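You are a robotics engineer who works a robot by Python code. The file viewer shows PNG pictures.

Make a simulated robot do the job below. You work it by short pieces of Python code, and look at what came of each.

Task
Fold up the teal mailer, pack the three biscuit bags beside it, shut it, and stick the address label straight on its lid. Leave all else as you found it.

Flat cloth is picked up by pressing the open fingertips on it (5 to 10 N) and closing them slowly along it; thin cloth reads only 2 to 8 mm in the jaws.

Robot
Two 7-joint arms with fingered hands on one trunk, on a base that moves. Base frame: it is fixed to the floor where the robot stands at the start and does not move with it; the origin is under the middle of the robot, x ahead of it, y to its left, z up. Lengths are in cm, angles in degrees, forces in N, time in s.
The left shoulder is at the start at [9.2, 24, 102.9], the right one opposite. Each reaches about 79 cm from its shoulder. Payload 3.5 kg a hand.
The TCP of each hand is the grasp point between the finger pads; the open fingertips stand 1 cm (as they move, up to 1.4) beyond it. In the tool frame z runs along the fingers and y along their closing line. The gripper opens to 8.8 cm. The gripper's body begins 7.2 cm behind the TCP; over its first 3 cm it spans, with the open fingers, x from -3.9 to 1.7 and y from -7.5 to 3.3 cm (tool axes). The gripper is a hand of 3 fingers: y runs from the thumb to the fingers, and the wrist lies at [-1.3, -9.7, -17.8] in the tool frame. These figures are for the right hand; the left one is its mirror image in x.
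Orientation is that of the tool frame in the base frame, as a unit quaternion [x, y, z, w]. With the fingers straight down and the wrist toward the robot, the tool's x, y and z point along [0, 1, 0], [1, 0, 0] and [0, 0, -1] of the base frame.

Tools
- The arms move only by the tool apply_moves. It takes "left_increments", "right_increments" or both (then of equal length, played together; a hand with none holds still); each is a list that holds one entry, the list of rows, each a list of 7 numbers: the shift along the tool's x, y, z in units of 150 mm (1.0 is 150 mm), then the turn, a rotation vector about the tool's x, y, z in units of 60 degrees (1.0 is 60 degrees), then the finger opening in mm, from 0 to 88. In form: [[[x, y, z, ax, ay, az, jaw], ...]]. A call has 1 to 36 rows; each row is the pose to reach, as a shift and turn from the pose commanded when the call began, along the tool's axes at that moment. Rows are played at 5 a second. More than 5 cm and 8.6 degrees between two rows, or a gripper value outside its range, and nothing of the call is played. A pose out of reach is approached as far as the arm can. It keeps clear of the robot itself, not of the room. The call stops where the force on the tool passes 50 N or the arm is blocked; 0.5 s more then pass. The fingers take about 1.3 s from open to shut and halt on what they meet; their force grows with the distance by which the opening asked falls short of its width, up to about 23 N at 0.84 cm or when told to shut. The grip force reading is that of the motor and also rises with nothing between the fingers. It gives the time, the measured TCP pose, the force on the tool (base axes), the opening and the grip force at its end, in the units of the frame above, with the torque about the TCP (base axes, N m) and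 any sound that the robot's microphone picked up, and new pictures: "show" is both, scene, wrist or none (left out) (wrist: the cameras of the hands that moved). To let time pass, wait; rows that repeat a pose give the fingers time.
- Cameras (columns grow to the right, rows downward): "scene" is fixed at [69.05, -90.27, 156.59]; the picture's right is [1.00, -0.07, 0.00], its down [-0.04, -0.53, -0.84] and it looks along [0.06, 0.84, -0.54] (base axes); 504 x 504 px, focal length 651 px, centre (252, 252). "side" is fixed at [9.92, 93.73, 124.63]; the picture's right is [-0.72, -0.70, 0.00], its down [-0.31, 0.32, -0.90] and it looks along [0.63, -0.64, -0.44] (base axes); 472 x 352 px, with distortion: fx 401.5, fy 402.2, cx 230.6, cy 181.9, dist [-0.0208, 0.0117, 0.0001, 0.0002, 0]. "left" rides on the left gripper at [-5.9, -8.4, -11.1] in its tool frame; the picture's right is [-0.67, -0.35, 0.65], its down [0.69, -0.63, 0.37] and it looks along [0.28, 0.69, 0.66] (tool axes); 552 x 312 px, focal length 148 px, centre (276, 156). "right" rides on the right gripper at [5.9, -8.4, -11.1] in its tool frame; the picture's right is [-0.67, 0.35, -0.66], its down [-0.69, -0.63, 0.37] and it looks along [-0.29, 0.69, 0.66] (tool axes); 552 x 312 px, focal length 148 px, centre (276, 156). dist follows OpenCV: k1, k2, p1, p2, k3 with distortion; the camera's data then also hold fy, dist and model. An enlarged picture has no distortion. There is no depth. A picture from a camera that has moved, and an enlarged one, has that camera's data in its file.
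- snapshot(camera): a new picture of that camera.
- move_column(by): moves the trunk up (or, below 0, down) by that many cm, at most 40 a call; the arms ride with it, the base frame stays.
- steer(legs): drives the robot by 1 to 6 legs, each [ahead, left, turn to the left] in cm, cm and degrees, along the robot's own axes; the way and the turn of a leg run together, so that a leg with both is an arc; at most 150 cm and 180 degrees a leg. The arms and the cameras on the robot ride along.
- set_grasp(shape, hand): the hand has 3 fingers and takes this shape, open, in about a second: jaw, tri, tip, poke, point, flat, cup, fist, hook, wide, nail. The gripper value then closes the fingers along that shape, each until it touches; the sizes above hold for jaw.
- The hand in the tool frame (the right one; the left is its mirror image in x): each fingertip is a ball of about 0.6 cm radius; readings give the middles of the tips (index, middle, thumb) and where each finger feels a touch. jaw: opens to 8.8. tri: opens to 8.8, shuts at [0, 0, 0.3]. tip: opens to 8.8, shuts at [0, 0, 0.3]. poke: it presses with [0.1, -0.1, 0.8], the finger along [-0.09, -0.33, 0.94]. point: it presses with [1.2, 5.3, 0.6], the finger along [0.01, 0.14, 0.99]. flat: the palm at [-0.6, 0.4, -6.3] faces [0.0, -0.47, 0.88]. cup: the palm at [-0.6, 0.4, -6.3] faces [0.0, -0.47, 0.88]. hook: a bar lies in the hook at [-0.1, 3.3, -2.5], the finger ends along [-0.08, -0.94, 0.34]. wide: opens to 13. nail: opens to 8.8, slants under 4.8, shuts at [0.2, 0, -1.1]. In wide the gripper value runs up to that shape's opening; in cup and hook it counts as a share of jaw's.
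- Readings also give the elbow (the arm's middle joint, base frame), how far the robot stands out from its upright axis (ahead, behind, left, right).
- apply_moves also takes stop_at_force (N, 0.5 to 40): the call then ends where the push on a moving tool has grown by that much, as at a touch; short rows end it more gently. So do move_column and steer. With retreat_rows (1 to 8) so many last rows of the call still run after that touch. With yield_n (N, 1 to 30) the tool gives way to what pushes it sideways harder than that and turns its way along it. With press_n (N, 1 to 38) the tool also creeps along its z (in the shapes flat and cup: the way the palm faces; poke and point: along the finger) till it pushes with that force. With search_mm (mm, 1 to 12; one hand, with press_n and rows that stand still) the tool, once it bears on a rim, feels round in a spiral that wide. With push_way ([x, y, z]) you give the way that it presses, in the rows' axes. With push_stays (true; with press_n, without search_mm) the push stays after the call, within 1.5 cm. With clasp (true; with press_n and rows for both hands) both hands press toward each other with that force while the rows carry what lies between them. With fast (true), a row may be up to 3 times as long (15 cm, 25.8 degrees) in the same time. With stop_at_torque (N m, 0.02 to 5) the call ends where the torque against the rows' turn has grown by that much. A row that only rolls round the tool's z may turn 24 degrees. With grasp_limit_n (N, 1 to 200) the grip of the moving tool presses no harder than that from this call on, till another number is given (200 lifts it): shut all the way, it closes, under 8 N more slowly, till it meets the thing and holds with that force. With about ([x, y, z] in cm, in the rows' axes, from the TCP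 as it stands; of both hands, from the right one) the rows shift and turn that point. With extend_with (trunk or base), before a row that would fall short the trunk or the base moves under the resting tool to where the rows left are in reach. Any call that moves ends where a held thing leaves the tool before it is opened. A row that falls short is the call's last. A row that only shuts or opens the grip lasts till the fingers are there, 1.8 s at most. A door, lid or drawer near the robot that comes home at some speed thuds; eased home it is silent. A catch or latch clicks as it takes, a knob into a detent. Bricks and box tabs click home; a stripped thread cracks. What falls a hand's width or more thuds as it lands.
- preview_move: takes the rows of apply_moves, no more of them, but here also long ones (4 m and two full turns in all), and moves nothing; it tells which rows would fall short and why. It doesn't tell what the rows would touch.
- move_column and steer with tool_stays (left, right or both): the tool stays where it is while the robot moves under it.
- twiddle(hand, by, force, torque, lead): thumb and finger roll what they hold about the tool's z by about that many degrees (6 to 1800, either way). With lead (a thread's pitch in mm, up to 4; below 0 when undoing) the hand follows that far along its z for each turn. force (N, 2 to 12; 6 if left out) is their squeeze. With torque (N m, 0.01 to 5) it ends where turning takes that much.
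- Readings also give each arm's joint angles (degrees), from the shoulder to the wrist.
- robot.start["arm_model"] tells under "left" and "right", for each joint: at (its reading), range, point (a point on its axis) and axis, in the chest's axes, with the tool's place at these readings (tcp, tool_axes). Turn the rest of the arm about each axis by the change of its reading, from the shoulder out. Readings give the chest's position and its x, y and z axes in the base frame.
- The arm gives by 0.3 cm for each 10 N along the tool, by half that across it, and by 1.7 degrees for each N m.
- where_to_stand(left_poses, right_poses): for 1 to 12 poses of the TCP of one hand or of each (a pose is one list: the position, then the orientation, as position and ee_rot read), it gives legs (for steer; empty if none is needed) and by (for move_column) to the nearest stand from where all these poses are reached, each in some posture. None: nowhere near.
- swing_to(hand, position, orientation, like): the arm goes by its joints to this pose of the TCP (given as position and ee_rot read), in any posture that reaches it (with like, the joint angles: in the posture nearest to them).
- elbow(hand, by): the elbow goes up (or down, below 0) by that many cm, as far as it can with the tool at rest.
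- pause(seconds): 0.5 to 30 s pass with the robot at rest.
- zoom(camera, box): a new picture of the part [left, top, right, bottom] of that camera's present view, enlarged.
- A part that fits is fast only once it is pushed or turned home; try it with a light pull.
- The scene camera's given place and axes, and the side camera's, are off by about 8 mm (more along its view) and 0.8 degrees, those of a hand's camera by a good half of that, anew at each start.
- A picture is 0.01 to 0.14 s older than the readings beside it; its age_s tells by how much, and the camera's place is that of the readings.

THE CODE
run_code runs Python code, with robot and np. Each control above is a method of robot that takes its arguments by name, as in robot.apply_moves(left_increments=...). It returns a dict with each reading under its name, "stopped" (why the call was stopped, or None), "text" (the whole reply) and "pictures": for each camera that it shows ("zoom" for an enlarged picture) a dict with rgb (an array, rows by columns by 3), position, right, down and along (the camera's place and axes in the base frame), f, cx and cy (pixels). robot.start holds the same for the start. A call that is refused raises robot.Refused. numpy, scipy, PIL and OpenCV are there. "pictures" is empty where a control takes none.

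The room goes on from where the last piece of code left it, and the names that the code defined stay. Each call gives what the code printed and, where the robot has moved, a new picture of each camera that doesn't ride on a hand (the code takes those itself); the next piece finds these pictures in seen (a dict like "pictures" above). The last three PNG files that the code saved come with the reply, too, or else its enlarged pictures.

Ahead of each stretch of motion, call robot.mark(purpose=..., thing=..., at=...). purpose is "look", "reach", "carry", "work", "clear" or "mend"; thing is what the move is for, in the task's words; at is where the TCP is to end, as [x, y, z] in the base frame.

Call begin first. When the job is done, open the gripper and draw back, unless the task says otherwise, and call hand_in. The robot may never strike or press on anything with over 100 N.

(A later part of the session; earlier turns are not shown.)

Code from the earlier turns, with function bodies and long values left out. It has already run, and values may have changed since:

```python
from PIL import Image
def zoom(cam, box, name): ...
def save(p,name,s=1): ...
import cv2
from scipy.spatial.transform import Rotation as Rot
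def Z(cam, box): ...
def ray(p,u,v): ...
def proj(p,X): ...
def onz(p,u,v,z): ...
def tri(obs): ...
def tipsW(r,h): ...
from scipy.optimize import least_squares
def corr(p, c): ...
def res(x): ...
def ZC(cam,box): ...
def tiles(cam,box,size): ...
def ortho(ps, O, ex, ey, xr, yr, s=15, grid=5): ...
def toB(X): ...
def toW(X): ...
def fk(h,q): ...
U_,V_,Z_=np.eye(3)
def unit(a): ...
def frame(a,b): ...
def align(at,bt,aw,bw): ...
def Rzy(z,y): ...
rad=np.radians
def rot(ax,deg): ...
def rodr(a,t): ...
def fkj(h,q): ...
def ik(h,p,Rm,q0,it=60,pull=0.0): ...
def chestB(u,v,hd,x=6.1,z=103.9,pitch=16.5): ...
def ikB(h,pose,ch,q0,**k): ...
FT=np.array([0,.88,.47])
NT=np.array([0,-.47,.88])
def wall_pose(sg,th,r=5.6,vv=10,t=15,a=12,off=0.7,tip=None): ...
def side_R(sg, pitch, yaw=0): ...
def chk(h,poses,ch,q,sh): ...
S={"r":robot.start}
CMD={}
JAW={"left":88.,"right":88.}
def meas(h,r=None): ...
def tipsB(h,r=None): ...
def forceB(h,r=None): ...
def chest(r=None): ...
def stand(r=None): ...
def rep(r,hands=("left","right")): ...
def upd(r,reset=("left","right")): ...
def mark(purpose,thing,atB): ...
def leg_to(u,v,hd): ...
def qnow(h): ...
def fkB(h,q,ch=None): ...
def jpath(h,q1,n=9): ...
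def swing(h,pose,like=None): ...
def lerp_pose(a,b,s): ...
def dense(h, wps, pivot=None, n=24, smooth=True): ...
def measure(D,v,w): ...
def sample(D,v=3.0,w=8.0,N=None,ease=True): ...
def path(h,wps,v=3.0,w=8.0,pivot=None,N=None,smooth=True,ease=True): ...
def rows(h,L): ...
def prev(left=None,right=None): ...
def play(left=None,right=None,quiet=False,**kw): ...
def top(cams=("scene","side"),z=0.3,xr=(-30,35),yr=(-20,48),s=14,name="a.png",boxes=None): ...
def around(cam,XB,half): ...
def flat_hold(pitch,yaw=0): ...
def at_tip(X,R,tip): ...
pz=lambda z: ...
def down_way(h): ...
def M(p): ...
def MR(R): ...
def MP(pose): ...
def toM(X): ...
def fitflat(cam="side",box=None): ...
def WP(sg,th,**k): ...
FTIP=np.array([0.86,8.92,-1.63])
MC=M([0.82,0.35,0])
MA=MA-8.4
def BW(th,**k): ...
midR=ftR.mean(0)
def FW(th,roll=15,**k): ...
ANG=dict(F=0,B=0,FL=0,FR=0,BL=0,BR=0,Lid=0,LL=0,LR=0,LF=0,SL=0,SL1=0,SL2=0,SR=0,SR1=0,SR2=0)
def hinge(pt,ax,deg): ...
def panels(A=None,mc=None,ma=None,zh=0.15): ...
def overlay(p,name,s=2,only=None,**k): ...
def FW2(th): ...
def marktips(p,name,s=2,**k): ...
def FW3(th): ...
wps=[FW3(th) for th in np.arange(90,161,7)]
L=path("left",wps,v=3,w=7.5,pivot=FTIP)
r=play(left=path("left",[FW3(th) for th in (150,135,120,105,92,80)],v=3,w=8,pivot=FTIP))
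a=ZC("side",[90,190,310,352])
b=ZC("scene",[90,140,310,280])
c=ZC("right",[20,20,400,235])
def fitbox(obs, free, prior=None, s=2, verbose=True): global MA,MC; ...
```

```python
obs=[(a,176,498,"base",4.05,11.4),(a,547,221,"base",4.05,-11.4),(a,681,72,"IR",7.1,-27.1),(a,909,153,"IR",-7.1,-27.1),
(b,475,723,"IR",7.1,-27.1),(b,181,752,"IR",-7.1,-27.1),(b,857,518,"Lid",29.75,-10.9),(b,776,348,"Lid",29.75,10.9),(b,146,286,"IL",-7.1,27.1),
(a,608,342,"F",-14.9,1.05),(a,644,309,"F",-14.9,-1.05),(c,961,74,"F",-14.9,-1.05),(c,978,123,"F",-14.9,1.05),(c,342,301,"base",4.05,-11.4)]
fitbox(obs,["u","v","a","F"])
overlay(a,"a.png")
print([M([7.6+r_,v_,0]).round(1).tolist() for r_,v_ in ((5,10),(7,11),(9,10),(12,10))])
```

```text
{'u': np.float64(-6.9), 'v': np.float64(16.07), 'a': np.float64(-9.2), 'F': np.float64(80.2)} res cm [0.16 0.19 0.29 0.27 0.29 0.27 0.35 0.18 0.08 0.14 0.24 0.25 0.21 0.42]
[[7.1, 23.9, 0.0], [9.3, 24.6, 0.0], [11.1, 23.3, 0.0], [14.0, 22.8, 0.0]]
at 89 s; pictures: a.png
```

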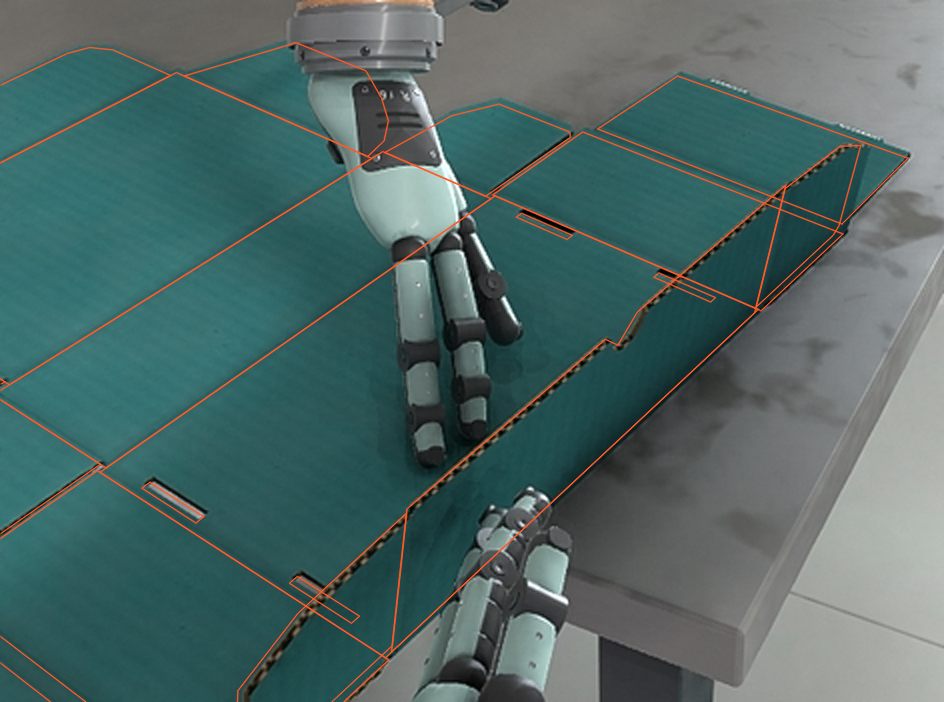

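```python
SHAPE={"left":"flat","right":"flat"}
def seg(a,b,r0,r1,n): return [np.r_[np.asarray(a,float)+(np.asarray(b,float)-a)*s,r0+(r1-r0)*s] for s in np.linspace(0,1,n)]
def twolink(a,b,l1,l2,bulge):
    a=np.asarray(a,float);b=np.asarray(b,float); d=np.linalg.norm(b-a); e=(b-a)/d
    if d>=l1+l2: return a+(b-a)*l1/(l1+l2)
    x=(l1*l1-l2*l2+d*d)/(2*d); n=unit(np.asarray(bulge,float)-e*np.dot(e,bulge)); return a+e*x+n*np.sqrt(max(l1*l1-x*x,0))
def hand_spheres(h,shape,jaw):
    w=jaw/20
    if shape=="flat": T=[(0.95,8.05,-1.9),(-0.9,8.95,-1.6),(3.35,4.75,-3.95)]; tb=(1.3,-2.4,-8.3)
    else: T=[(0.5,0.55+w,0.25),(-0.9,0.62+w,0.3),(0,-0.68-w,0.3-w*.05)]; tb=(0.3,-2.7,-7.4)
    out=[];nm=[]
    def add(n,L): out.extend(L); nm.extend([n]*len(L))
    for n,mcp,t,l1,l2 in (("index",(0.9,2.2,-6.8),T[0],4.0,3.55),("middle",(-1,2.8,-6.8),T[1],4.3,3.65)):
        pip=twolink(mcp,t,l1,l2,[0,1,-.3]); add(n,seg(mcp,pip,1.0,0.85,5)+seg(pip,t,0.85,0.7,5)[1:-1]); add(n+"tip",[np.r_[t,0.62]])
    m=twolink(tb,T[2],3.3,4.7,[0,-1,0]); add("thumb",seg(tb,m,1.4,1.05,4)+seg(m,T[2],1.0,0.72,6)[1:-1]); add("thumbtip",[np.r_[T[2],0.62]])
    add("palm",[np.array(x) for x in [(0.5,1.2,-7.6,1.4),(-.9,1.4,-7.6,1.4),(0.1,-.8,-8.8,1.8),(-1.1,-.8,-8.8,1.8),(-.9,-3,-10,2.4)]])
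    ax=np.array([0,.6,.8]);e2=np.array([0,.8,-.6])
    for dd in (0,2.2):
        add("flange",[np.r_[np.array([-1.3,-5.5,-12.2])-ax*dd+2.9*(np.cos(t)*U_+np.sin(t)*e2),1.35] for t in np.arange(0,6.28,0.5)])
    add("wrist",[np.array([-1.3,-9.7,-17.8,5.2])])
    add("cam",[np.array([6.1,-8.9,-11.6,1.7]),np.array([6.5,-10,-12.7,1.9])]+seg((2.2,-6.6,-13),(5.5,-9,-12.5),.9,.9,3))
    A=np.array(out,float)
    if h=="left": A[:,0]*=-1
    return A,np.array(nm)
def d_poly(P,X):
    n=unit(np.cross(X[1]-X[0],X[2]-X[1])); e1=unit(X[1]-X[0]); e2=np.cross(n,e1)
    Q=np.c_[(P-X[0])@e1,(P-X[0])@e2]; hh=(P-X[0])@n; Y=np.c_[(X-X[0])@e1,(X-X[0])@e2]
    dmin=np.full(len(P),1e9); ins=np.zeros(len(P),bool)
    for i in range(len(Y)):
        a,b=Y[i],Y[(i+1)%len(Y)]; ab=b-a; t=np.clip((Q-a)@ab/(ab@ab),0,1); dmin=np.minimum(dmin,np.linalg.norm(Q-a-t[:,None]*ab,axis=1))
        ins^=((a[1]>Q[:,1])!=(b[1]>Q[:,1]))&(Q[:,0]<a[0]+(Q[:,1]-a[1])*ab[0]/(ab[1]+1e-12))
    return np.hypot(np.where(ins,0,dmin),hh)-0.15
def d_box(P,c,half,ang=0):
    q=np.abs(rot(Z_,-ang).apply(P-np.asarray(c,float)))-half; return np.linalg.norm(np.maximum(q,0),axis=1)+np.minimum(q.max(1),0)
ENV={"table":([7.7,-77.3,-1.5],[30.4,100,1.5],1.0),"leg":([-19,19.3,-40],[1.8,1.8,38],0),"printer":([-7.6,-46.6,3.75],[6,6,3.75],12.7),"label":([-14.5,-48,7.5],[2,3.9,.1],12.7),"wall":([48,0,0],[10,200,200],1.0)}
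ENV["table"]=([9.05,-77.2,-1.5],[30.3,100,1.5],1.0)
BOARD=np.array([[20.5,-31.6,0.3],[21.2,-74,0.3],[36,-74,27],[35.3,-31.6,27]])
def clear(h,pose,shape=None,jaw=None,skip=(),thr=1.0,P=None,extra=None,ret=False):
    A,nm=hand_spheres(h,shape or SHAPE[h],pose[2] if len(pose)>2 else (JAW[h] if jaw is None else jaw))
    C=pose[0]+pose[1].apply(A[:,:3]); P=panels() if P is None else P; res={}
    D={n:d_poly(C,X) for n,(T,X) in P.items() if not n.startswith("slot") and n not in skip}
    D.update({n:d_box(C,c,np.array(hf),an) for n,(c,hf,an) in ENV.items() if n not in skip}); D["board"]=d_poly(C,BOARD)
    if extra is not None: D["other"]=(np.linalg.norm(C[:,None]-extra[None,:,:3],axis=2)-extra[None,:,3]).min(1)
    for n,d in D.items():
        d=d-A[:,3]; i=d.argmin()
        if d[i]<thr: res[n]=(str(nm[i]),round(float(d[i]),1))
    return res
def spheresW(h,pose=None):
    pose=pose or meas(h); A,nm=hand_spheres(h,SHAPE[h],pose[2] if len(pose)>2 else JAW[h]); return np.c_[pose[0]+pose[1].apply(A[:,:3]),A[:,3]]
def chkpath(h,L,**k):
    for i,ps in enumerate(L):
        c=clear(h,ps,**k)
        if c: print("   row",i,c)
def BW(th):
    r_=np.interp(th,[0,25,75,140],[10.5,10.8,14.5,14.5]); a_=np.interp(th,[0,40,90,140],[-30,-28,-8,0])
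    return WP(1,th,r=r_,vv=12.8,t=24,a=a_)
RhB=MR(flat_hold(19,0)); seatB=(at_tip(M([-1.8,-7.5,0.75]),RhB,midR),RhB)
for st in (None,(-50,15,-10)):
    ch=chest() if st is None else chestB(*st); q=qnow("left"); print(st)
    for th in (0,20,40,60,75,90,115,140):
        for _ in range(3): q,e,J=ikB("left",BW(th),ch,q,pull=.3)
        A=dict(ANG,B=th); print("  ",th,q.round(0),round(e,2),J[3].round(0), clear("left",BW(th),P=panels(A)) if st else "", clear("right",seatB,P=panels(A),skip=("table","base")) if st else "")
```

```text
None
   0 [ 51.  44. -45.  48. -33.  71.  42.] 0.0 [-21.  51.   8.]  
   20 [ 57.  38. -42.  34. -35.  88.  17.] 0.0 [-18.  48.   8.]  
   40 [ 70.  32. -70.  11. -17. 113. -14.] 0.18 [-14.  42.  11.]  
   60 [ 77.  31. -50.   5. -51. 130. -34.] 0.79 [-12.  41.  14.]  
   75 [ 84.  28. -60.   2. -68. 158. -68.] 5.84 [-11.  38.  17.]  
   90 [  85.   35.  -85.    2.  -86.  164. -120.] 14.99 [-11.  41.  17.]  
   115 [ 63.  70. -53.  77. -30.  95. -65.] 0.0 [-21.  59.  20.]  
   140 [ 40.  75. -31.  95. -36.  86. -82.] 0.0 [-28.  63.  18.]  
(-50, 15, -10)
   0 [ 36.  55. -39.  70. -22.  59.  42.] 0.0 [-20.  56.   8.] {'BL': ('index', 0.8), 'LL': ('middletip', -0.1)} {}
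   20 [ 39.  50. -33.  62. -26.  72.  22.] 0.0 [-18.  54.   7.] {'BL': ('index', 0.9), 'LL': ('middletip', -0.1)} {}
   40 [ 44.  48. -31.  56. -30.  84.   2.] 0.0 [-16.  52.   7.] {'LL': ('middletip', -0.1)} {}
   60 [ 51.  52. -34.  54. -35.  97. -16.] 0.0 [-14.  52.  10.] {'LL': ('middletip', -0.1)} {}
   75 [ 52.  59. -35.  61. -36.  98. -26.] 0.0 [-14.  55.  13.] {'LL': ('middletip', -0.1)} {}
   90 [ 49.  67. -34.  73. -36.  94. -36.] 0.0 [-16.  58.  16.] {'LL': ('middletip', -0.1)} {}
   115 [ 34.  76. -22.  92. -34.  87. -56.] 0.0 [-21.  62.  17.] {'LL': ('middletip', -0.1)} {}
   140 [ 11.  75.  -2. 107. -38.  81. -77.] 0.0 [-27.  65.  16.] {'LL': ('middletip', -0.1)} {'LR': ('palm', -0.0)}
at 89 s; pictures: none, as the robot has not moved
```

```python
CMD["right"]=meas("right"); pR,RR=CMD["right"]
RB0=BW(0)[1]; pL,RL_=CMD["left"]
def tippose(XM,R,tip=None): return (M(XM)-R.apply(FTIP if tip is None else tip),R)
Rs=lambda s:lerp_pose((pL,RL_),(pL,rot(Z_,7.7)*RB0),s)[1]
w=[tippose([-11.8,15,4],Rs(.1)),tippose([-12,22,0.8],Rs(.4)),tippose([-10,27,-3],Rs(.75))]
LL=path("left",w,v=3.5,w=8,pivot=FTIP); chkpath("left",LL)
X=pR+RR.apply(midR); R2=lerp_pose((pR,RR),(pR,rot(Z_,7.7)*RhB),.45)[1]
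LR=path("right",[(pR+[0,0,1.8],RR),(X+[0,-2.5,3]-R2.apply(midR),R2)],pivot=midR,N=len(LL)); chkpath("right",LR,skip=("table","base"))
print(len(LL)); prev(left=LL,right=LR)
def ride(pose,s0,s1):
    R=rot(Z_,s1[2]-s0[2]); return (R.apply(pose[0]-[s0[0],s0[1],0])+[s1[0],s1[1],0],R*pose[1])+tuple(pose[2:])
s0=stand(); s1=np.array([-50,15,-10.])
for s in (0,.5,1): print(clear("left",ride(LL[-1],s0,s0+(s1-s0)*s),thr=1.8),clear("right",ride(LR[-1],s0,s0+(s1-s0)*s),thr=1.8))
print(leg_to(*s1))
```

```text
9
every row is in reach
left fingertips at the last pose, as now bent (base frame): [[38.4, 83.3, 75.1], [40.7, 84.0, 75.1], [34.1, 84.3, 74.6]]
right fingertips at the last pose, as now bent (base frame): [[51.5, 57.5, 80.7], [52.3, 59.6, 80.7], [52.2, 53.2, 81.9]]
{} {}
{} {}
{} {}
[2.1, 2.1, -7.7]
at 89 s; pictures: scene, side
```

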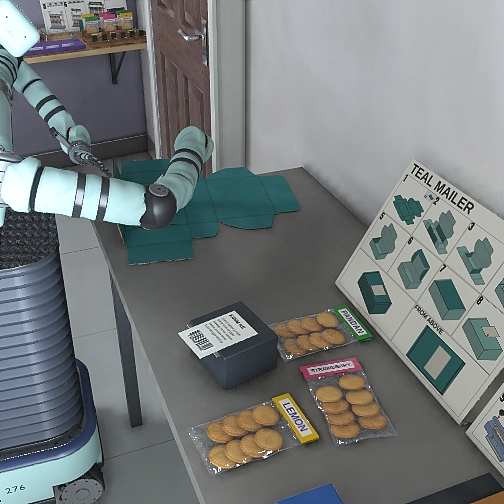

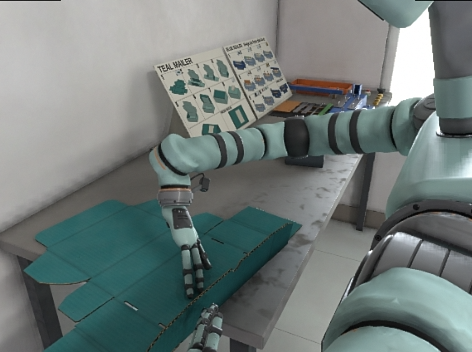

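```python
mark("reach","teal mailer back wall",BW(0)[0])
r=play(left=LL,right=LR,quiet=True)
r=upd(robot.steer(legs=[leg_to(*s1)])); rep(r); print(stand())
RB0=BW(0)[1]; start=(M([18.1,12.8,-1.3])-RB0.apply(FTIP),RB0)
LL=path("left",[tippose([8,22,-3.2],lerp_pose(CMD["left"],start,.7)[1]),tippose([15.5,16,-2.5],RB0),start],v=3.5,pivot=FTIP); chkpath("left",LL)
seat=(at_tip(M([-2.0,-7.8,1.6]),RhB,midR),RhB)
LR=path("right",[seat],pivot=midR,N=len(LL)); chkpath("right",LR,skip=("table","base")); print(len(LL)); prev(left=LL,right=LR)
```

```text
t 92.9 stopped: None
  left p [-10.64  44.63 -10.31] F [ 0.5  0.  -0.1] open 8.07 gf 0.0 q [6, 84, -47, 87, -7, 81, 22] elb [-30.  66.  19.]
     tips [[-8.39, 41.25, -3.1], [-6.42, 40.86, -3.27], [-11.96, 43.88, -3.52]]
  right p [-2.38  5.31  1.21] F [ 0.2 -0.3 -1. ] open 8.03 gf 0.0 q [78, 45, -58, 102, 119, -78, -41] elb [-19. -28.  17.]
     tips [[-6.88, 12.11, 2.81], [-5.33, 13.42, 2.45], [-8.17, 8.09, 4.11]]
[-50.26001855  14.46965798 -10.04118558]
   row 8 {'LL': ('middletip', 0.7)}
9
every row is in reach
left fingertips at the last pose, as now bent (base frame): [[68.2, 72.9, 76.4], [70.2, 73.3, 76.8], [64.2, 74.3, 74.8]]
right fingertips at the last pose, as now bent (base frame): [[52.1, 49.6, 79.7], [53.9, 50.7, 79.3], [50.1, 45.8, 80.6]]
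at 93 s; pictures: scene, side
```

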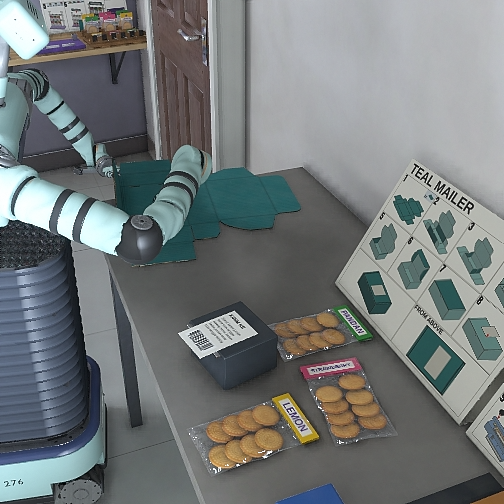

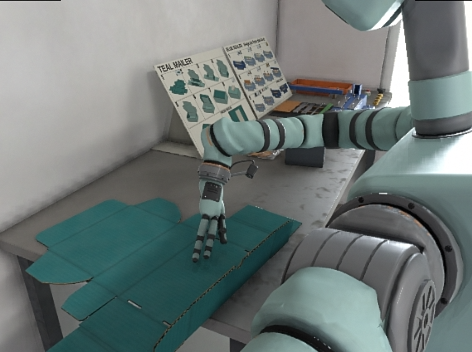

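```python
r=play(left=LL,right=LR,quiet=True)
mark("work","teal mailer base",seat[0]-[0,0,1.3])
r=play(right=[seat+(88.,)]*9,press_n=19,push_stays=True,push_way=down_way("right")); print(toM(tipsB("right")).round(2))
wps=[BW(th) for th in np.arange(0,36,7)]
mark("work","teal mailer back wall",wps[-1][0])
L=path("left",wps,v=1.8,w=4.5,pivot=FTIP)
r=play(left=L+[L[-1]]*2); print(toM(tipsB("right")).round(2))
ANG["B"]=32; overlay(ZC("side",[30,150,300,352]),"a.png"); overlay(ZC("scene",[90,100,320,290]),"b.png")
```

```text
t 97.5 stopped: None
  right p [-10.69   0.84  -3.28] F [ 0.3 -3.9 16.1] open 0.01 gf 0.1 q [54, 61, -53, 124, 96, -51, -21] elb [-30. -35.  13.]
     tips [[-11.32, 8.65, 0.66], [-9.31, 9.31, 0.67], [-14.17, 5.21, 1.06]]
  > left_mean force: [0.07, 0.12, -0.07]
  > right_mean force: [0.78, -2.55, 8.86]
  > right_still pressing with: 19
  > right_touch: [[1.0, 8.42, -2.14], [-0.87, 9.18, -1.82], [3.81, 4.92, -3.27]]
  > right joints allow a turn about the tool's z of: [130.0, -240.0]
[[ -3.18  -8.03   0.66]
 [ -1.3   -7.06   0.67]
 [ -5.43 -11.89   1.06]]
t 100.4 stopped: None
  left p [15.14 28.93 -1.94] F [ 0.9 -1.3 -2.2] open 8.07 gf 0.0 q [44, 52, -38, 59, -21, 79, 4] elb [-17.  53.   8.]
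     tips [[10.77, 26.17, 4.7], [12.02, 26.46, 6.51], [9.02, 28.44, 1.33]]
  > left_mean force: [0.97, -0.03, -3.01]
  > left_touch: [-, [0.84, 8.76, -3.81], -]
  > right_mean force: [-0.75, 2.11, 20.34]
  > right_still pressing with: 19
  > right_touch: [[0.99, 8.0, -1.75], [-0.76, 8.91, -1.35], -]
  > left joints allow a turn about the tool's z of: [190.0, -280.0]
[[ -3.22  -7.96   0.7 ]
 [ -1.31  -7.07   0.6 ]
 [ -5.53 -11.7    1.34]]
at 100 s; pictures: scene, side, a.png, b.png
```

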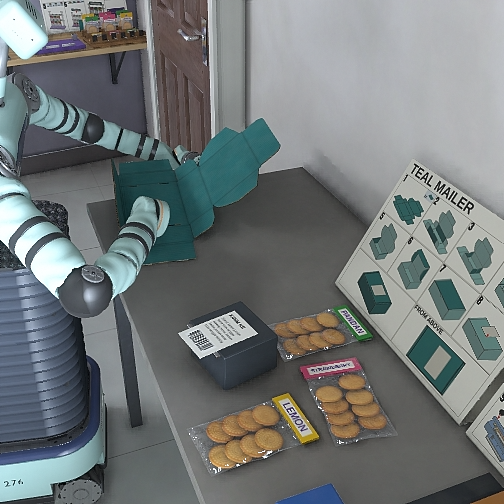

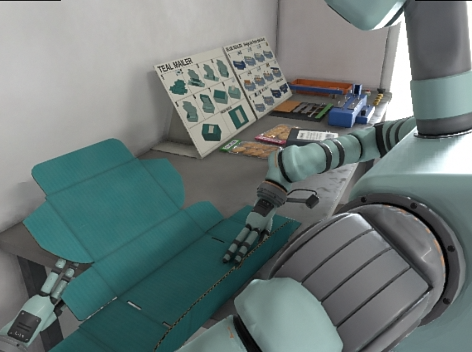

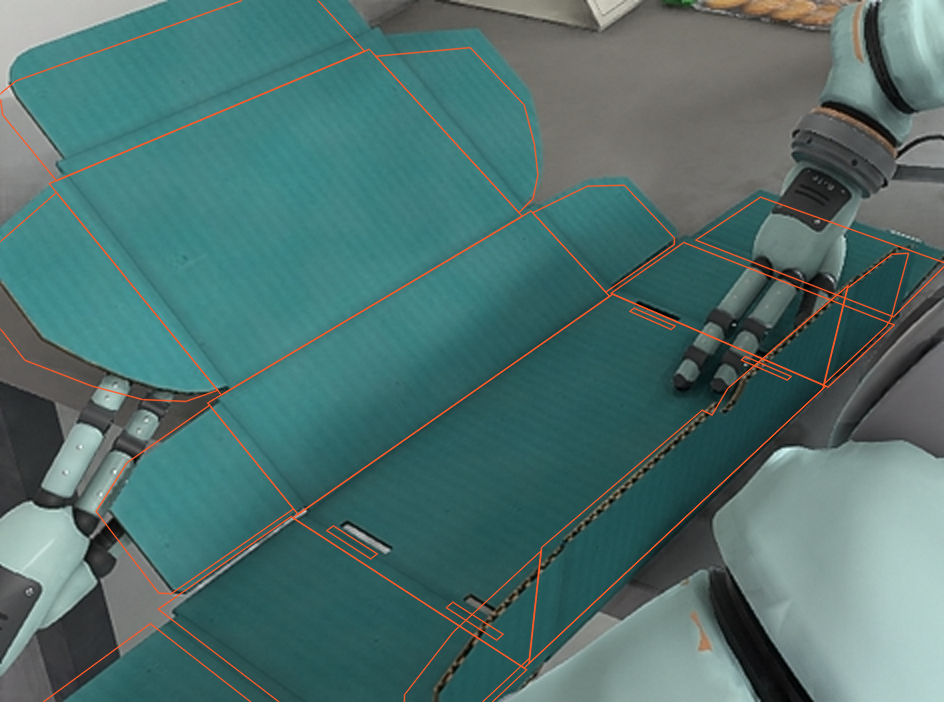

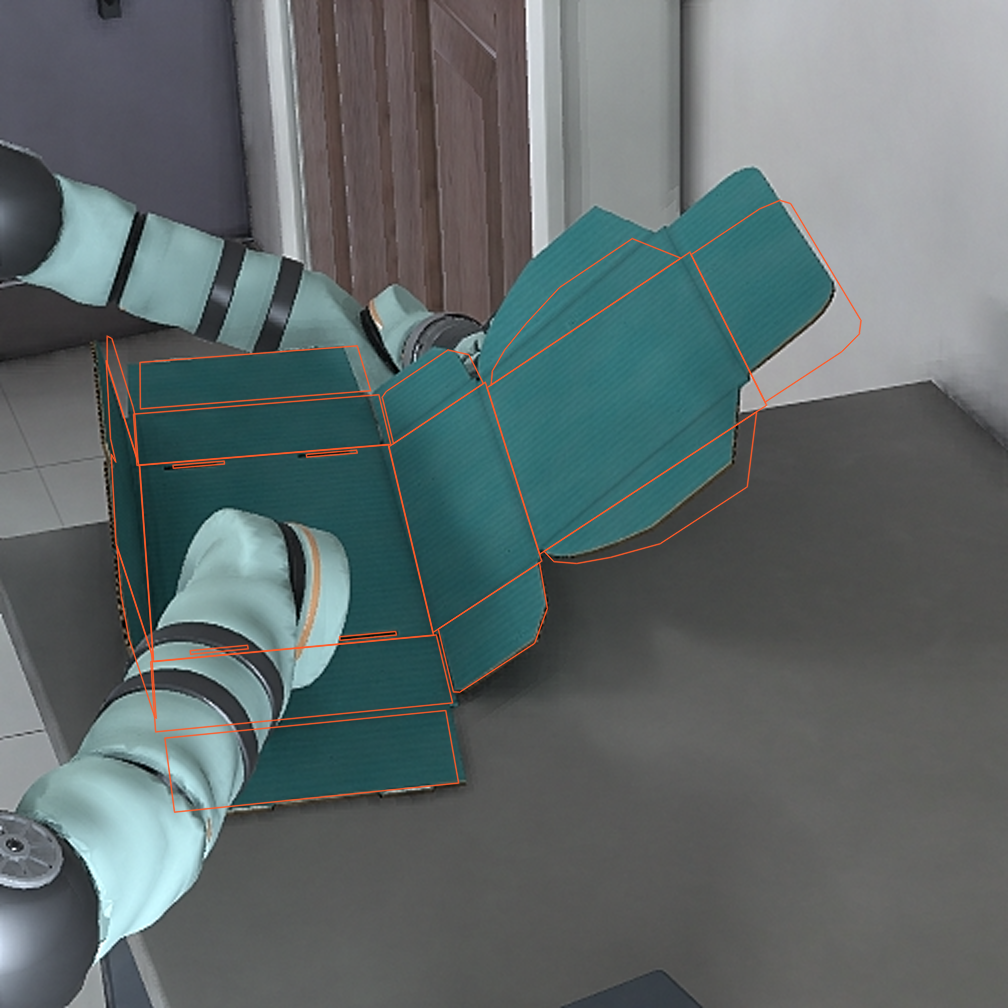

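```python
MA+=0.9; MC=MC+np.array([-0.2,-0.1,0])
def BW(th):
    r_=np.interp(th,[0,25,75,110,140],[10.5,10.8,14,14,13]); a_=np.interp(th,[0,40,90,140],[-30,-28,-8,0])
    return WP(1,th,r=r_,vv=np.interp(th,[35,70],[12.8,11.8]),t=np.interp(th,[35,60],[24,28]),a=a_)
wps=[BW(th) for th in np.arange(42,134,7)]
mark("work","teal mailer back wall",BW(141)[0])
L=path("left",wps,v=2.6,w=6,pivot=FTIP); print(len(L))
r=play(left=L+[L[-1]]*2); print(toM(tipsB("right")).round(2))
ANG["B"]=127; ANG["Lid"]=7; overlay(ZC("side",[30,150,300,352]),"a.png"); overlay(ZC("scene",[60,100,290,290]),"b.png")
```

```text
19
t 105.9 stopped: None
  left p [ 0.74 30.35 15.3 ] F [0.9 0.2 1.2] open 8.07 gf 0.0 q [23, 77, -12, 103, -39, 82, -68] elb [-24.  64.  17.]
     tips [[-4.72, 28.38, 9.2], [-6.45, 27.74, 10.41], [-1.37, 31.22, 8.73]]
  > left_mean force: [0.58, 0.44, 0.87]
  > left_touch: [-, [0.52, 9.32, -2.1], -]
  > right_mean force: [-0.68, 0.35, 19.06]
  > right_still pressing with: 19
  > right_touch: [[1.02, 8.03, -1.84], [-0.78, 8.81, -1.29], -]
  > left joints allow a turn about the tool's z of: [330.0, -270.0]
[[ -3.19  -7.77   0.7 ]
 [ -1.22  -6.92   0.72]
 [ -5.55 -11.47   1.34]]
at 106 s; pictures: scene, side, a.png, b.png
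```

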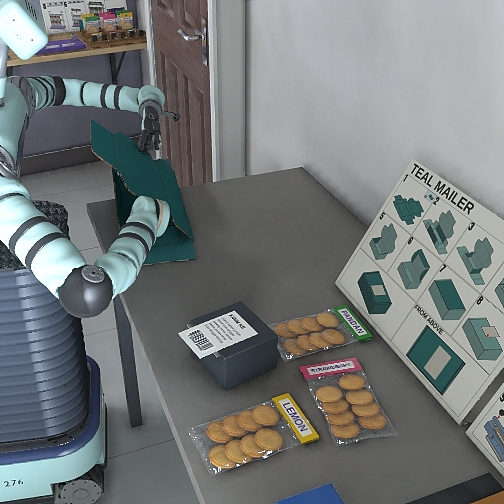

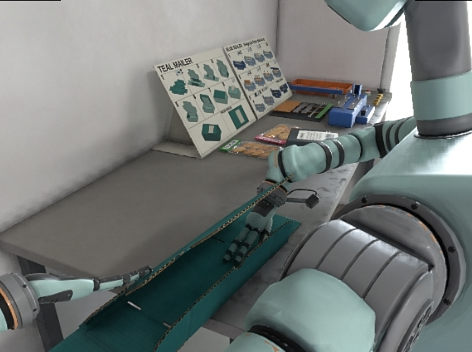

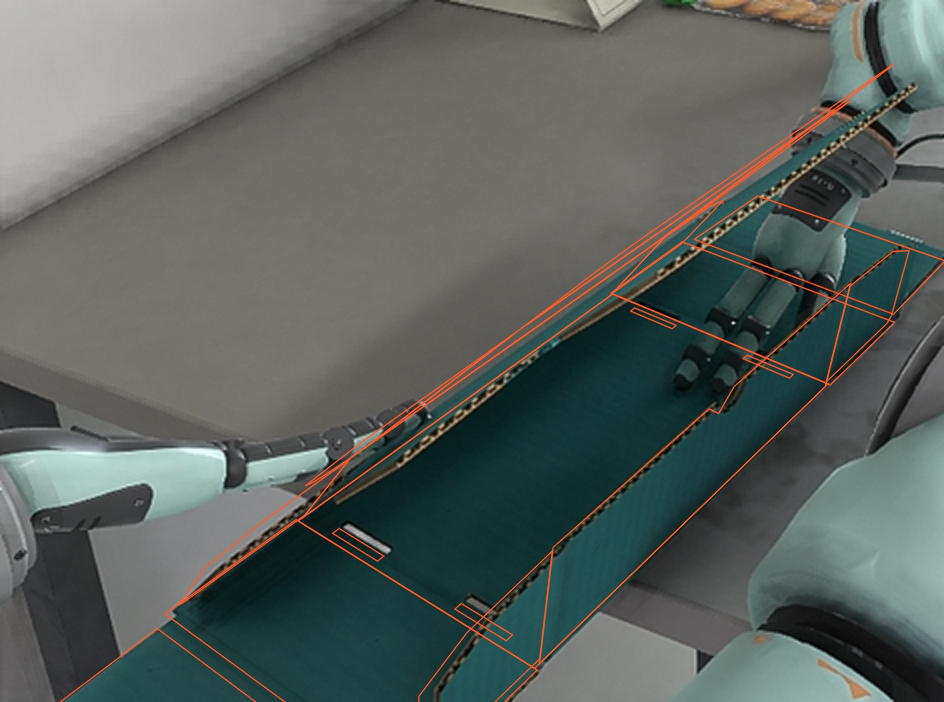

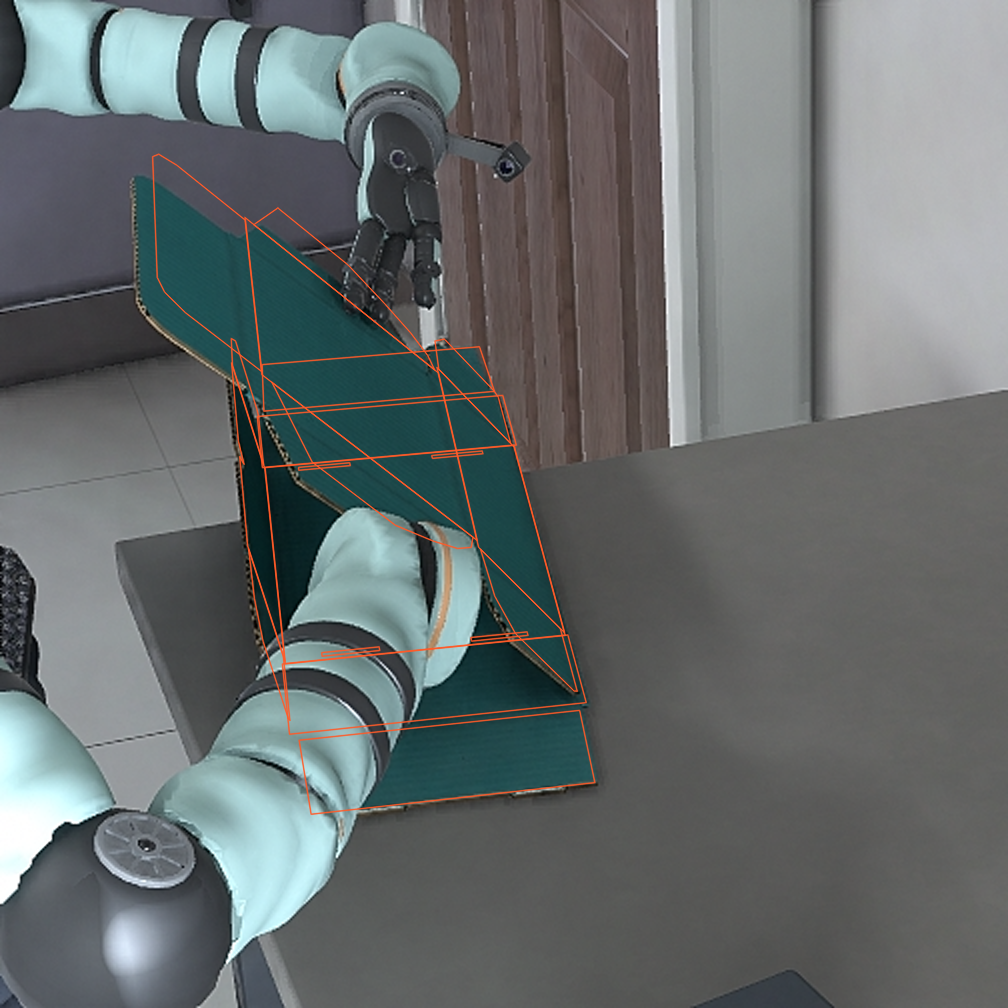

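```python
r=play(left=path("left",[BW(138),BW(142)],v=0.8,w=3,pivot=FTIP,ease=False),stop_at_force=3)
print(toM(tipsB("left")).round(2))
ANG["B"]=138; ANG["Lid"]=9; overlay(ZC("scene",[60,100,290,290]),"a.png")
def BW2(th):
    p,R=BW(th); R2=BW(max(th,95))[1]; X=p+R.apply(FTIP); return X-R2.apply(FTIP),R2
mark("clear","teal mailer back wall",BW2(72)[0])
L=path("left",[BW2(th) for th in (130,115,100,85,72)],v=3.2,w=7,pivot=FTIP)
r=play(left=L)
ANG["B"]=76; ANG["Lid"]=1; marktips(ZC("side",[30,110,300,352]),"b.png"); marktips(ZC("scene",[60,70,290,290]),"c.png")
```

```text
t 107.3 stopped: None
  left p [-1.35 30.63 14.71] F [0.2 0.  2.1] open 8.07 gf 0.0 q [16, 76, -6, 108, -40, 79, -77] elb [-26.  64.  17.]
     tips [[-5.73, 28.51, 7.84], [-7.54, 27.89, 8.85], [-2.37, 31.38, 7.87]]
  > left_touch: [-, [0.62, 9.23, -2.02], -]
  > right_still pressing with: 19
  > right_touch: [[1.03, 8.04, -1.79], [-0.83, 8.84, -1.28], -]
  > left joints allow a turn about the tool's z of: [140.0, -290.0]
[[-0.45 12.6   7.84]
 [-2.16 11.73  8.85]
 [ 2.46 15.93  7.87]]
t 109.8 stopped: None
  left p [15.69 28.06 12.62] F [ 0.2 -0.5  0.2] open 8.07 gf 0.1 q [60, 58, -36, 56, -48, 107, -45] elb [-12.  53.  15.]
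     tips [[7.55, 26.41, 11.25], [6.86, 25.84, 13.32], [10.01, 29.09, 8.74]]
  > right_still pressing with: 19
  > right_touch: [[1.01, 8.01, -1.84], [-0.88, 8.91, -1.31], -]
  > left joints allow a turn about the tool's z of: [120.0, -160.0]
at 110 s; pictures: scene, side, a.png, b.png, c.png
```

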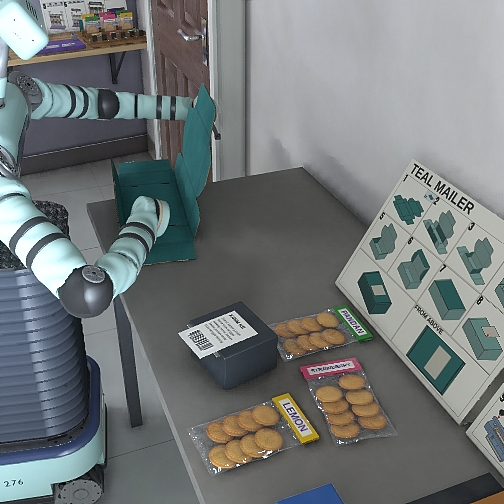

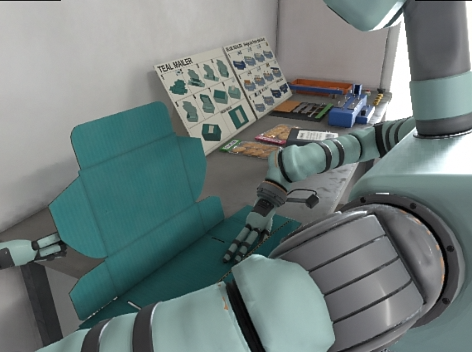

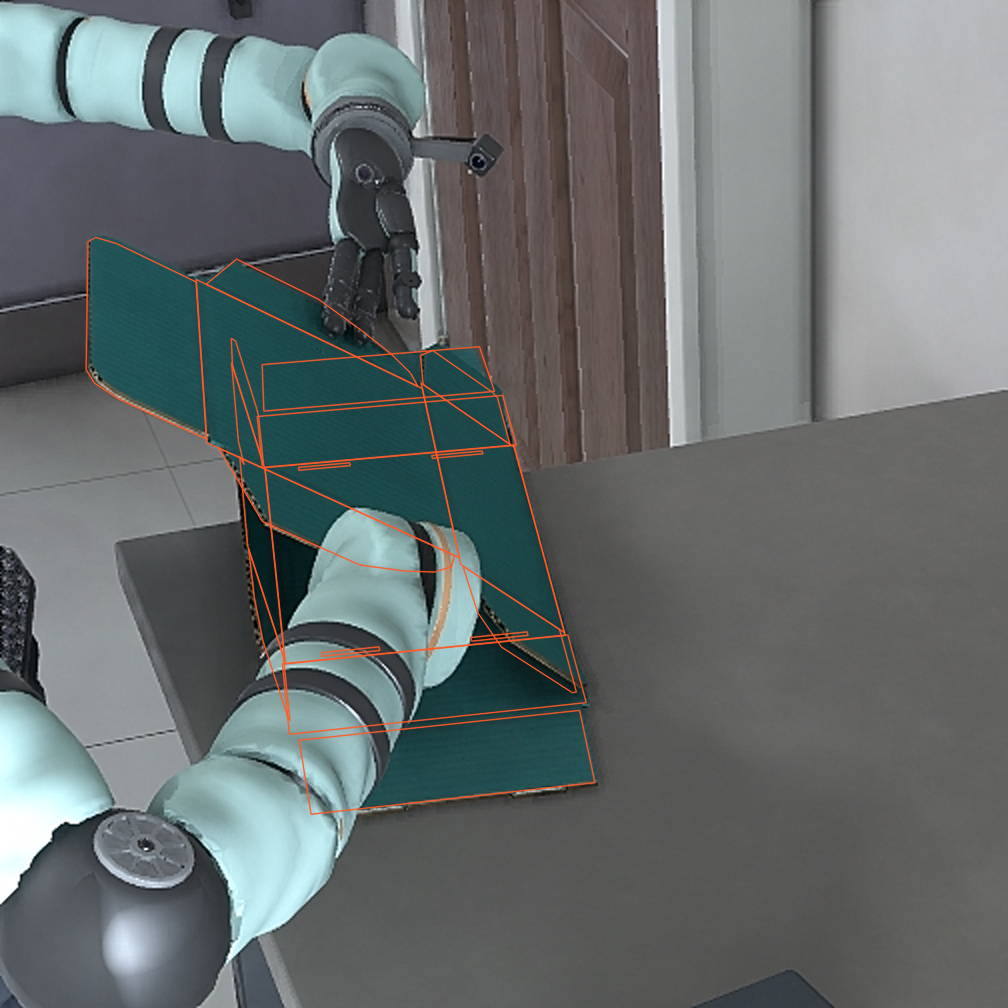

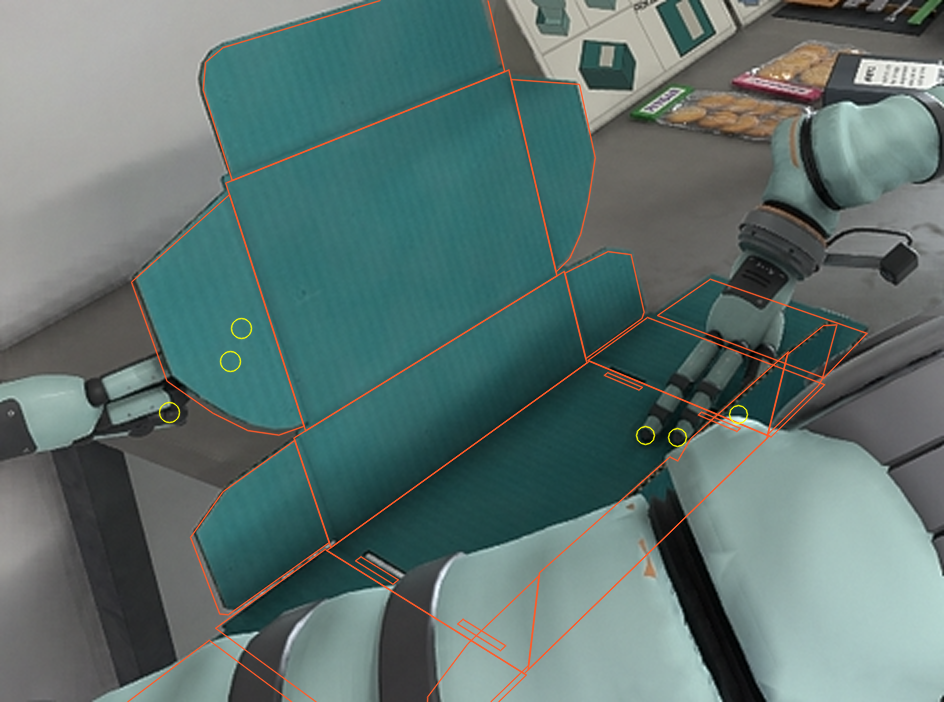

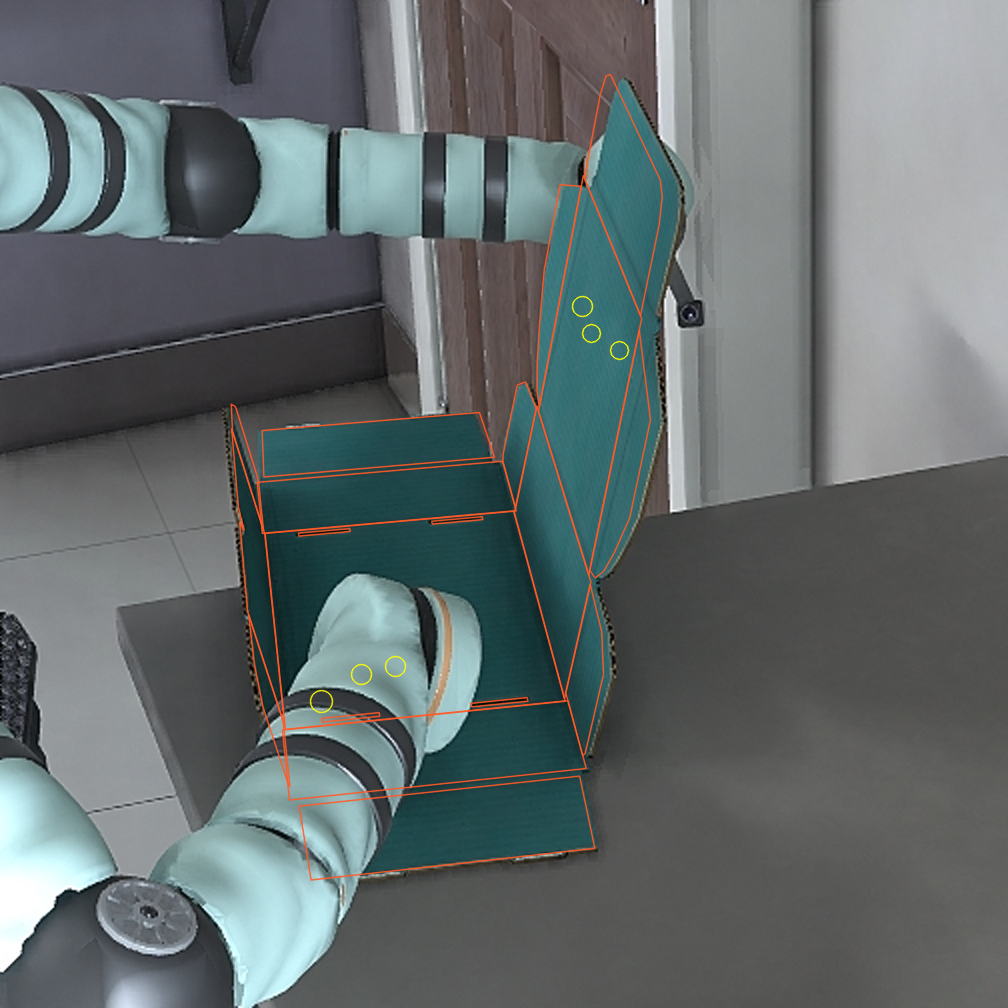

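```python
ANG.update(B=74.5,Lid=0,F=79)
FT_L={"left":np.array([[-0.95,8.0,-1.9],[0.88,8.95,-1.65]]),"right":np.array([[0.95,8.05,-1.9],[-0.9,8.95,-1.6]])}
def flatR(s,pitch,yaw,roll=0):
    # hand from side s (+1 left); yaw>0: wrist toward +u
    f=np.array([-np.sin(rad(yaw))*np.cos(rad(pitch)),-s*np.cos(rad(yaw))*np.cos(rad(pitch)),-np.sin(rad(pitch))])
    return MR(rot(f,roll)*align(FT,NT,f,-Z_))
def ear_pose(h,w,s,phi,R,r=4.8,hz=3.2,off=0.75,tips=None,wall=None):
    A=dict(ANG); n_=w+("L" if s>0 else "R"); A[n_]=phi
    if wall is not None: A[w]=wall
    T=panels(A)[n_][0]; k=-1 if w=="F" else 1
    C=(T@[k*(7.6+hz),s*(11.7+r),0.15,1])[:3]; no=-T[:3,2]
    tp=R.apply(FT_L[h] if tips is None else tips); m=tp.mean(0)
    return (C+no*off-m+no*((m-tp)@no).max(),R),A
def earpath(h,w,s,phis,Rf,walls=None,**k):
    out=[]
    for i,ph in enumerate(phis):
        wl=ANG[w]+np.interp(ph,[0,15,60,95,140],[0,9,6,0,-6])
        ps,A=ear_pose(h,w,s,ph,Rf(ph),wall=wl,**k); out.append((ps,A))
    return out
phis=[0,15,30,50,70,90,110,125,140]
RB=lambda ph:flatR(1,38,np.interp(ph,[0,90,140],[12,0,-15]))
RF=lambda ph:flatR(1,38,np.interp(ph,[0,90,140],[-14,-3,8]))
EB=earpath("left","B",1,phis,RB); q=qnow("left")
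for ps,A in EB:
    q,e,J=ikB("left",ps,chest(),q,pull=.2); print(A["BL"],q.round(0),round(e,2),clear("left",ps,P=panels(A)),toM(ps[0]+ps[1].apply(FT_L["left"])).round(1).tolist())
sv=dict(ANG); ANG["BL"]=78
EF=earpath("left","F",1,phis,RF)
for ps,A in EF:
    q,e,J=ikB("left",ps,chest(),q,pull=.2); print(A["FL"],q.round(0),round(e,2),clear("left",ps,P=panels(A)),toM(ps[0]+ps[1].apply(FT_L["left"])).round(1).tolist())
ANG.update(sv)
st=(EB[0][0][0]+MR(Rot.identity()).apply([0.9,0,0]),EB[0][0][1])
Ra=lerp_pose(CMD["left"],st,.35)[1]; Rb=lerp_pose(CMD["left"],st,.75)[1]
LA=path("left",[tippose([14,17,10],Ra),tippose([13,18,5.5],Rb),st],v=3.5,pivot=FTIP); chkpath("left",LA); print(len(LA)); prev(left=LA)
```

```text
0 [ 80.  81. -70.  86. -84.  89.  70.] 0.0 {'BL': ('index', -0.4)} [[9.2, 17.1, 3.0], [10.8, 15.9, 2.6]]
15 [ 78.  86. -69.  92. -83.  85.  75.] 0.0 {'BL': ('indextip', -0.0)} [[7.3, 17.3, 3.5], [8.9, 16.1, 3.1]]
30 [ 76.  89. -68.  98. -82.  82.  80.] 0.0 {'BL': ('indextip', -0.0)} [[5.8, 17.0, 3.7], [7.5, 15.9, 3.3]]
50 [ 74.  92. -65. 104. -81.  78.  87.] 0.0 {'BL': ('indextip', -0.1)} [[4.2, 16.0, 4.0], [5.9, 15.0, 3.6]]
70 [ 72.  94. -63. 110. -81.  75.  94.] 0.0 {'BL': ('middletip', -0.0)} [[3.2, 14.7, 4.3], [5.0, 13.7, 3.9]]
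90 [ 71.  94. -62. 113. -82.  73. 100.] 0.0 {'BL': ('middletip', -0.0)} [[2.8, 13.3, 4.7], [4.7, 12.4, 4.3]]
110 [ 70.  95. -60. 118. -84.  68. 112.] 0.0 {'BL': ('middletip', -0.0)} [[2.8, 11.7, 4.9], [4.8, 11.0, 4.5]]
125 [ 69.  95. -59. 121. -87.  66. 122.] 0.0 {'BL': ('middletip', -0.0)} [[3.1, 10.5, 5.0], [5.1, 9.9, 4.6]]
140 [ 69.  94. -58. 123. -91.  64. 131.] 0.0 {'BL': ('middletip', -0.0)} [[3.7, 9.3, 4.9], [5.7, 8.9, 4.5]]
0 [ 49. 129. -64. 143. -60.  36. 103.] 0.0 {'FL': ('middle', -0.3)} [[-10.9, 16.7, 3.2], [-8.9, 16.3, 2.8]]
15 [ 45. 127. -57. 139. -58.  40. 100.] 0.0 {'FL': ('middletip', -0.0)} [[-9.2, 17.0, 3.5], [-7.2, 16.5, 3.1]]
30 [ 40. 124. -51. 135. -59.  42.  99.] 0.0 {'FL': ('middletip', -0.0)} [[-7.8, 17.0, 3.6], [-5.9, 16.4, 3.2]]
50 [ 36. 119. -42. 132. -63.  48. 101.] 0.0 {'FL': ('middletip', -0.0)} [[-6.2, 16.3, 3.7], [-4.2, 15.7, 3.3]]
70 [ 33. 113. -33. 129. -70.  54. 105.] 0.0 {'FL': ('middletip', -0.0)} [[-4.9, 15.0, 4.0], [-3.0, 14.3, 3.6]]
90 [ 34. 106. -28. 129. -79.  62. 109.] 0.0 {'FL': ('middletip', -0.0)} [[-4.4, 13.2, 4.4], [-2.5, 12.4, 3.9]]
110 [ 40.  99. -30. 129. -86.  70. 109.] 0.0 {'FL': ('middletip', -0.0)} [[-4.5, 11.4, 4.6], [-2.7, 10.4, 4.1]]
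125 [ 45.  96. -33. 130. -89.  73. 109.] 0.0 {'FL': ('indextip', -0.1)} [[-5.1, 10.1, 4.6], [-3.3, 9.1, 4.2]]
140 [ 49.  94. -37. 130. -90.  75. 108.] 0.0 {'FL': ('indextip', -0.1)} [[-5.7, 9.2, 4.5], [-4.0, 8.1, 4.1]]
   row 0 {'LL': ('middletip', 0.8)}
   row 13 {'BL': ('index', 0.7)}
   row 14 {'BL': ('index', 0.5)}
15
every row is in reach
left fingertips at the last pose, as now bent (base frame): [[61.2, 76.4, 81.3], [63.0, 75.6, 80.6], [59.0, 79.6, 83.6]]
at 110 s; pictures: scene, side
```

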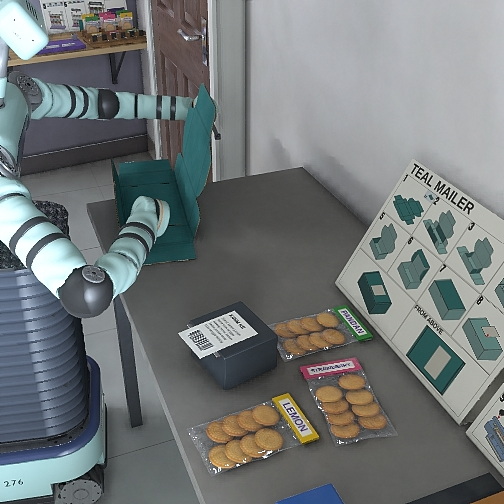

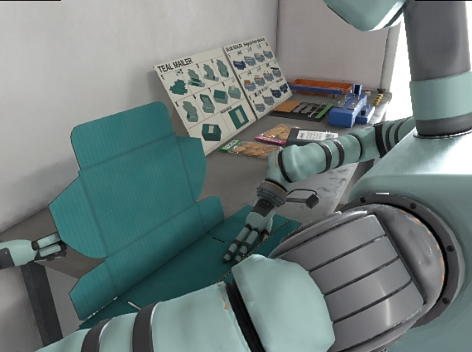

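```python
RB=lambda ph:flatR(1,30,np.interp(ph,[0,90,140],[14,0,-14]))
phis=[0,15,30,50,70,90,110,127,143]
EB=earpath("left","B",1,phis,RB,r=5.2)
st=(EB[0][0][0]+MR(Rot.identity()).apply([1.0,0,0]),EB[0][0][1])
Ra=lerp_pose(CMD["left"],st,.35)[1]; Rb=lerp_pose(CMD["left"],st,.75)[1]
LA=path("left",[tippose([14.2,16.5,10],Ra),tippose([13.2,17.5,5.5],Rb),st],v=3.5,pivot=FTIP); chkpath("left",LA)
mark("reach","teal mailer back left ear",st[0])
r=play(left=LA,quiet=True)
mark("work","teal mailer back left ear",EB[-1][0][0])
L=path("left",[e[0] for e in EB],v=1.2,w=5,pivot=FTIP); print(len(L))
r=play(left=L+[L[-1]]*2); print(toM(tipsB("left")).round(2),toM(tipsB("right")).round(2))
ANG["BL"]=135; marktips(ZC("scene",[80,120,230,270]),"a.png",only=("BL","FL","base","B","F")); marktips(ZC("left",[150,30,450,200]),"b.png",only=("BL","FL","base","B","F"))
```

```text
row 0 {'LL': ('middletip', 0.9)}
   row 13 {'BL': ('index', 1.0)}
   row 14 {'BL': ('index', 0.8)}
15
t 117.1 stopped: None
  left p [-2.26 32.13  3.28] F [-0.   0.6  0.4] open 0.0 gf 0.1 q [69, 97, -63, 123, -79, 52, 125] elb [-20.  62.  30.]
     tips [[-2.5, 23.93, 5.17], [-0.51, 23.14, 4.82], [-5.1, 27.0, 7.02]]
  > left_mean force: [-0.59, 0.42, 0.44]
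  > left_touch: [-, [1.3, 9.81, -1.89], -]
  > right_mean force: [-0.15, 0.0, 18.48]
  > right_still pressing with: 19
  > right_touch: [[1.01, 7.92, -1.78], [-0.82, 8.92, -1.31], -]
  > left joints allow a turn about the tool's z of: [320.0, -20.0]
[[ 3.4   8.54  5.17]
 [ 5.49  8.04  4.82]
 [ 0.39 11.19  7.02]] [[ -3.18  -7.8    0.7 ]
 [ -1.25  -6.92   0.55]
 [ -5.54 -11.51   1.34]]
at 117 s; pictures: scene, side, a.png, b.png
```

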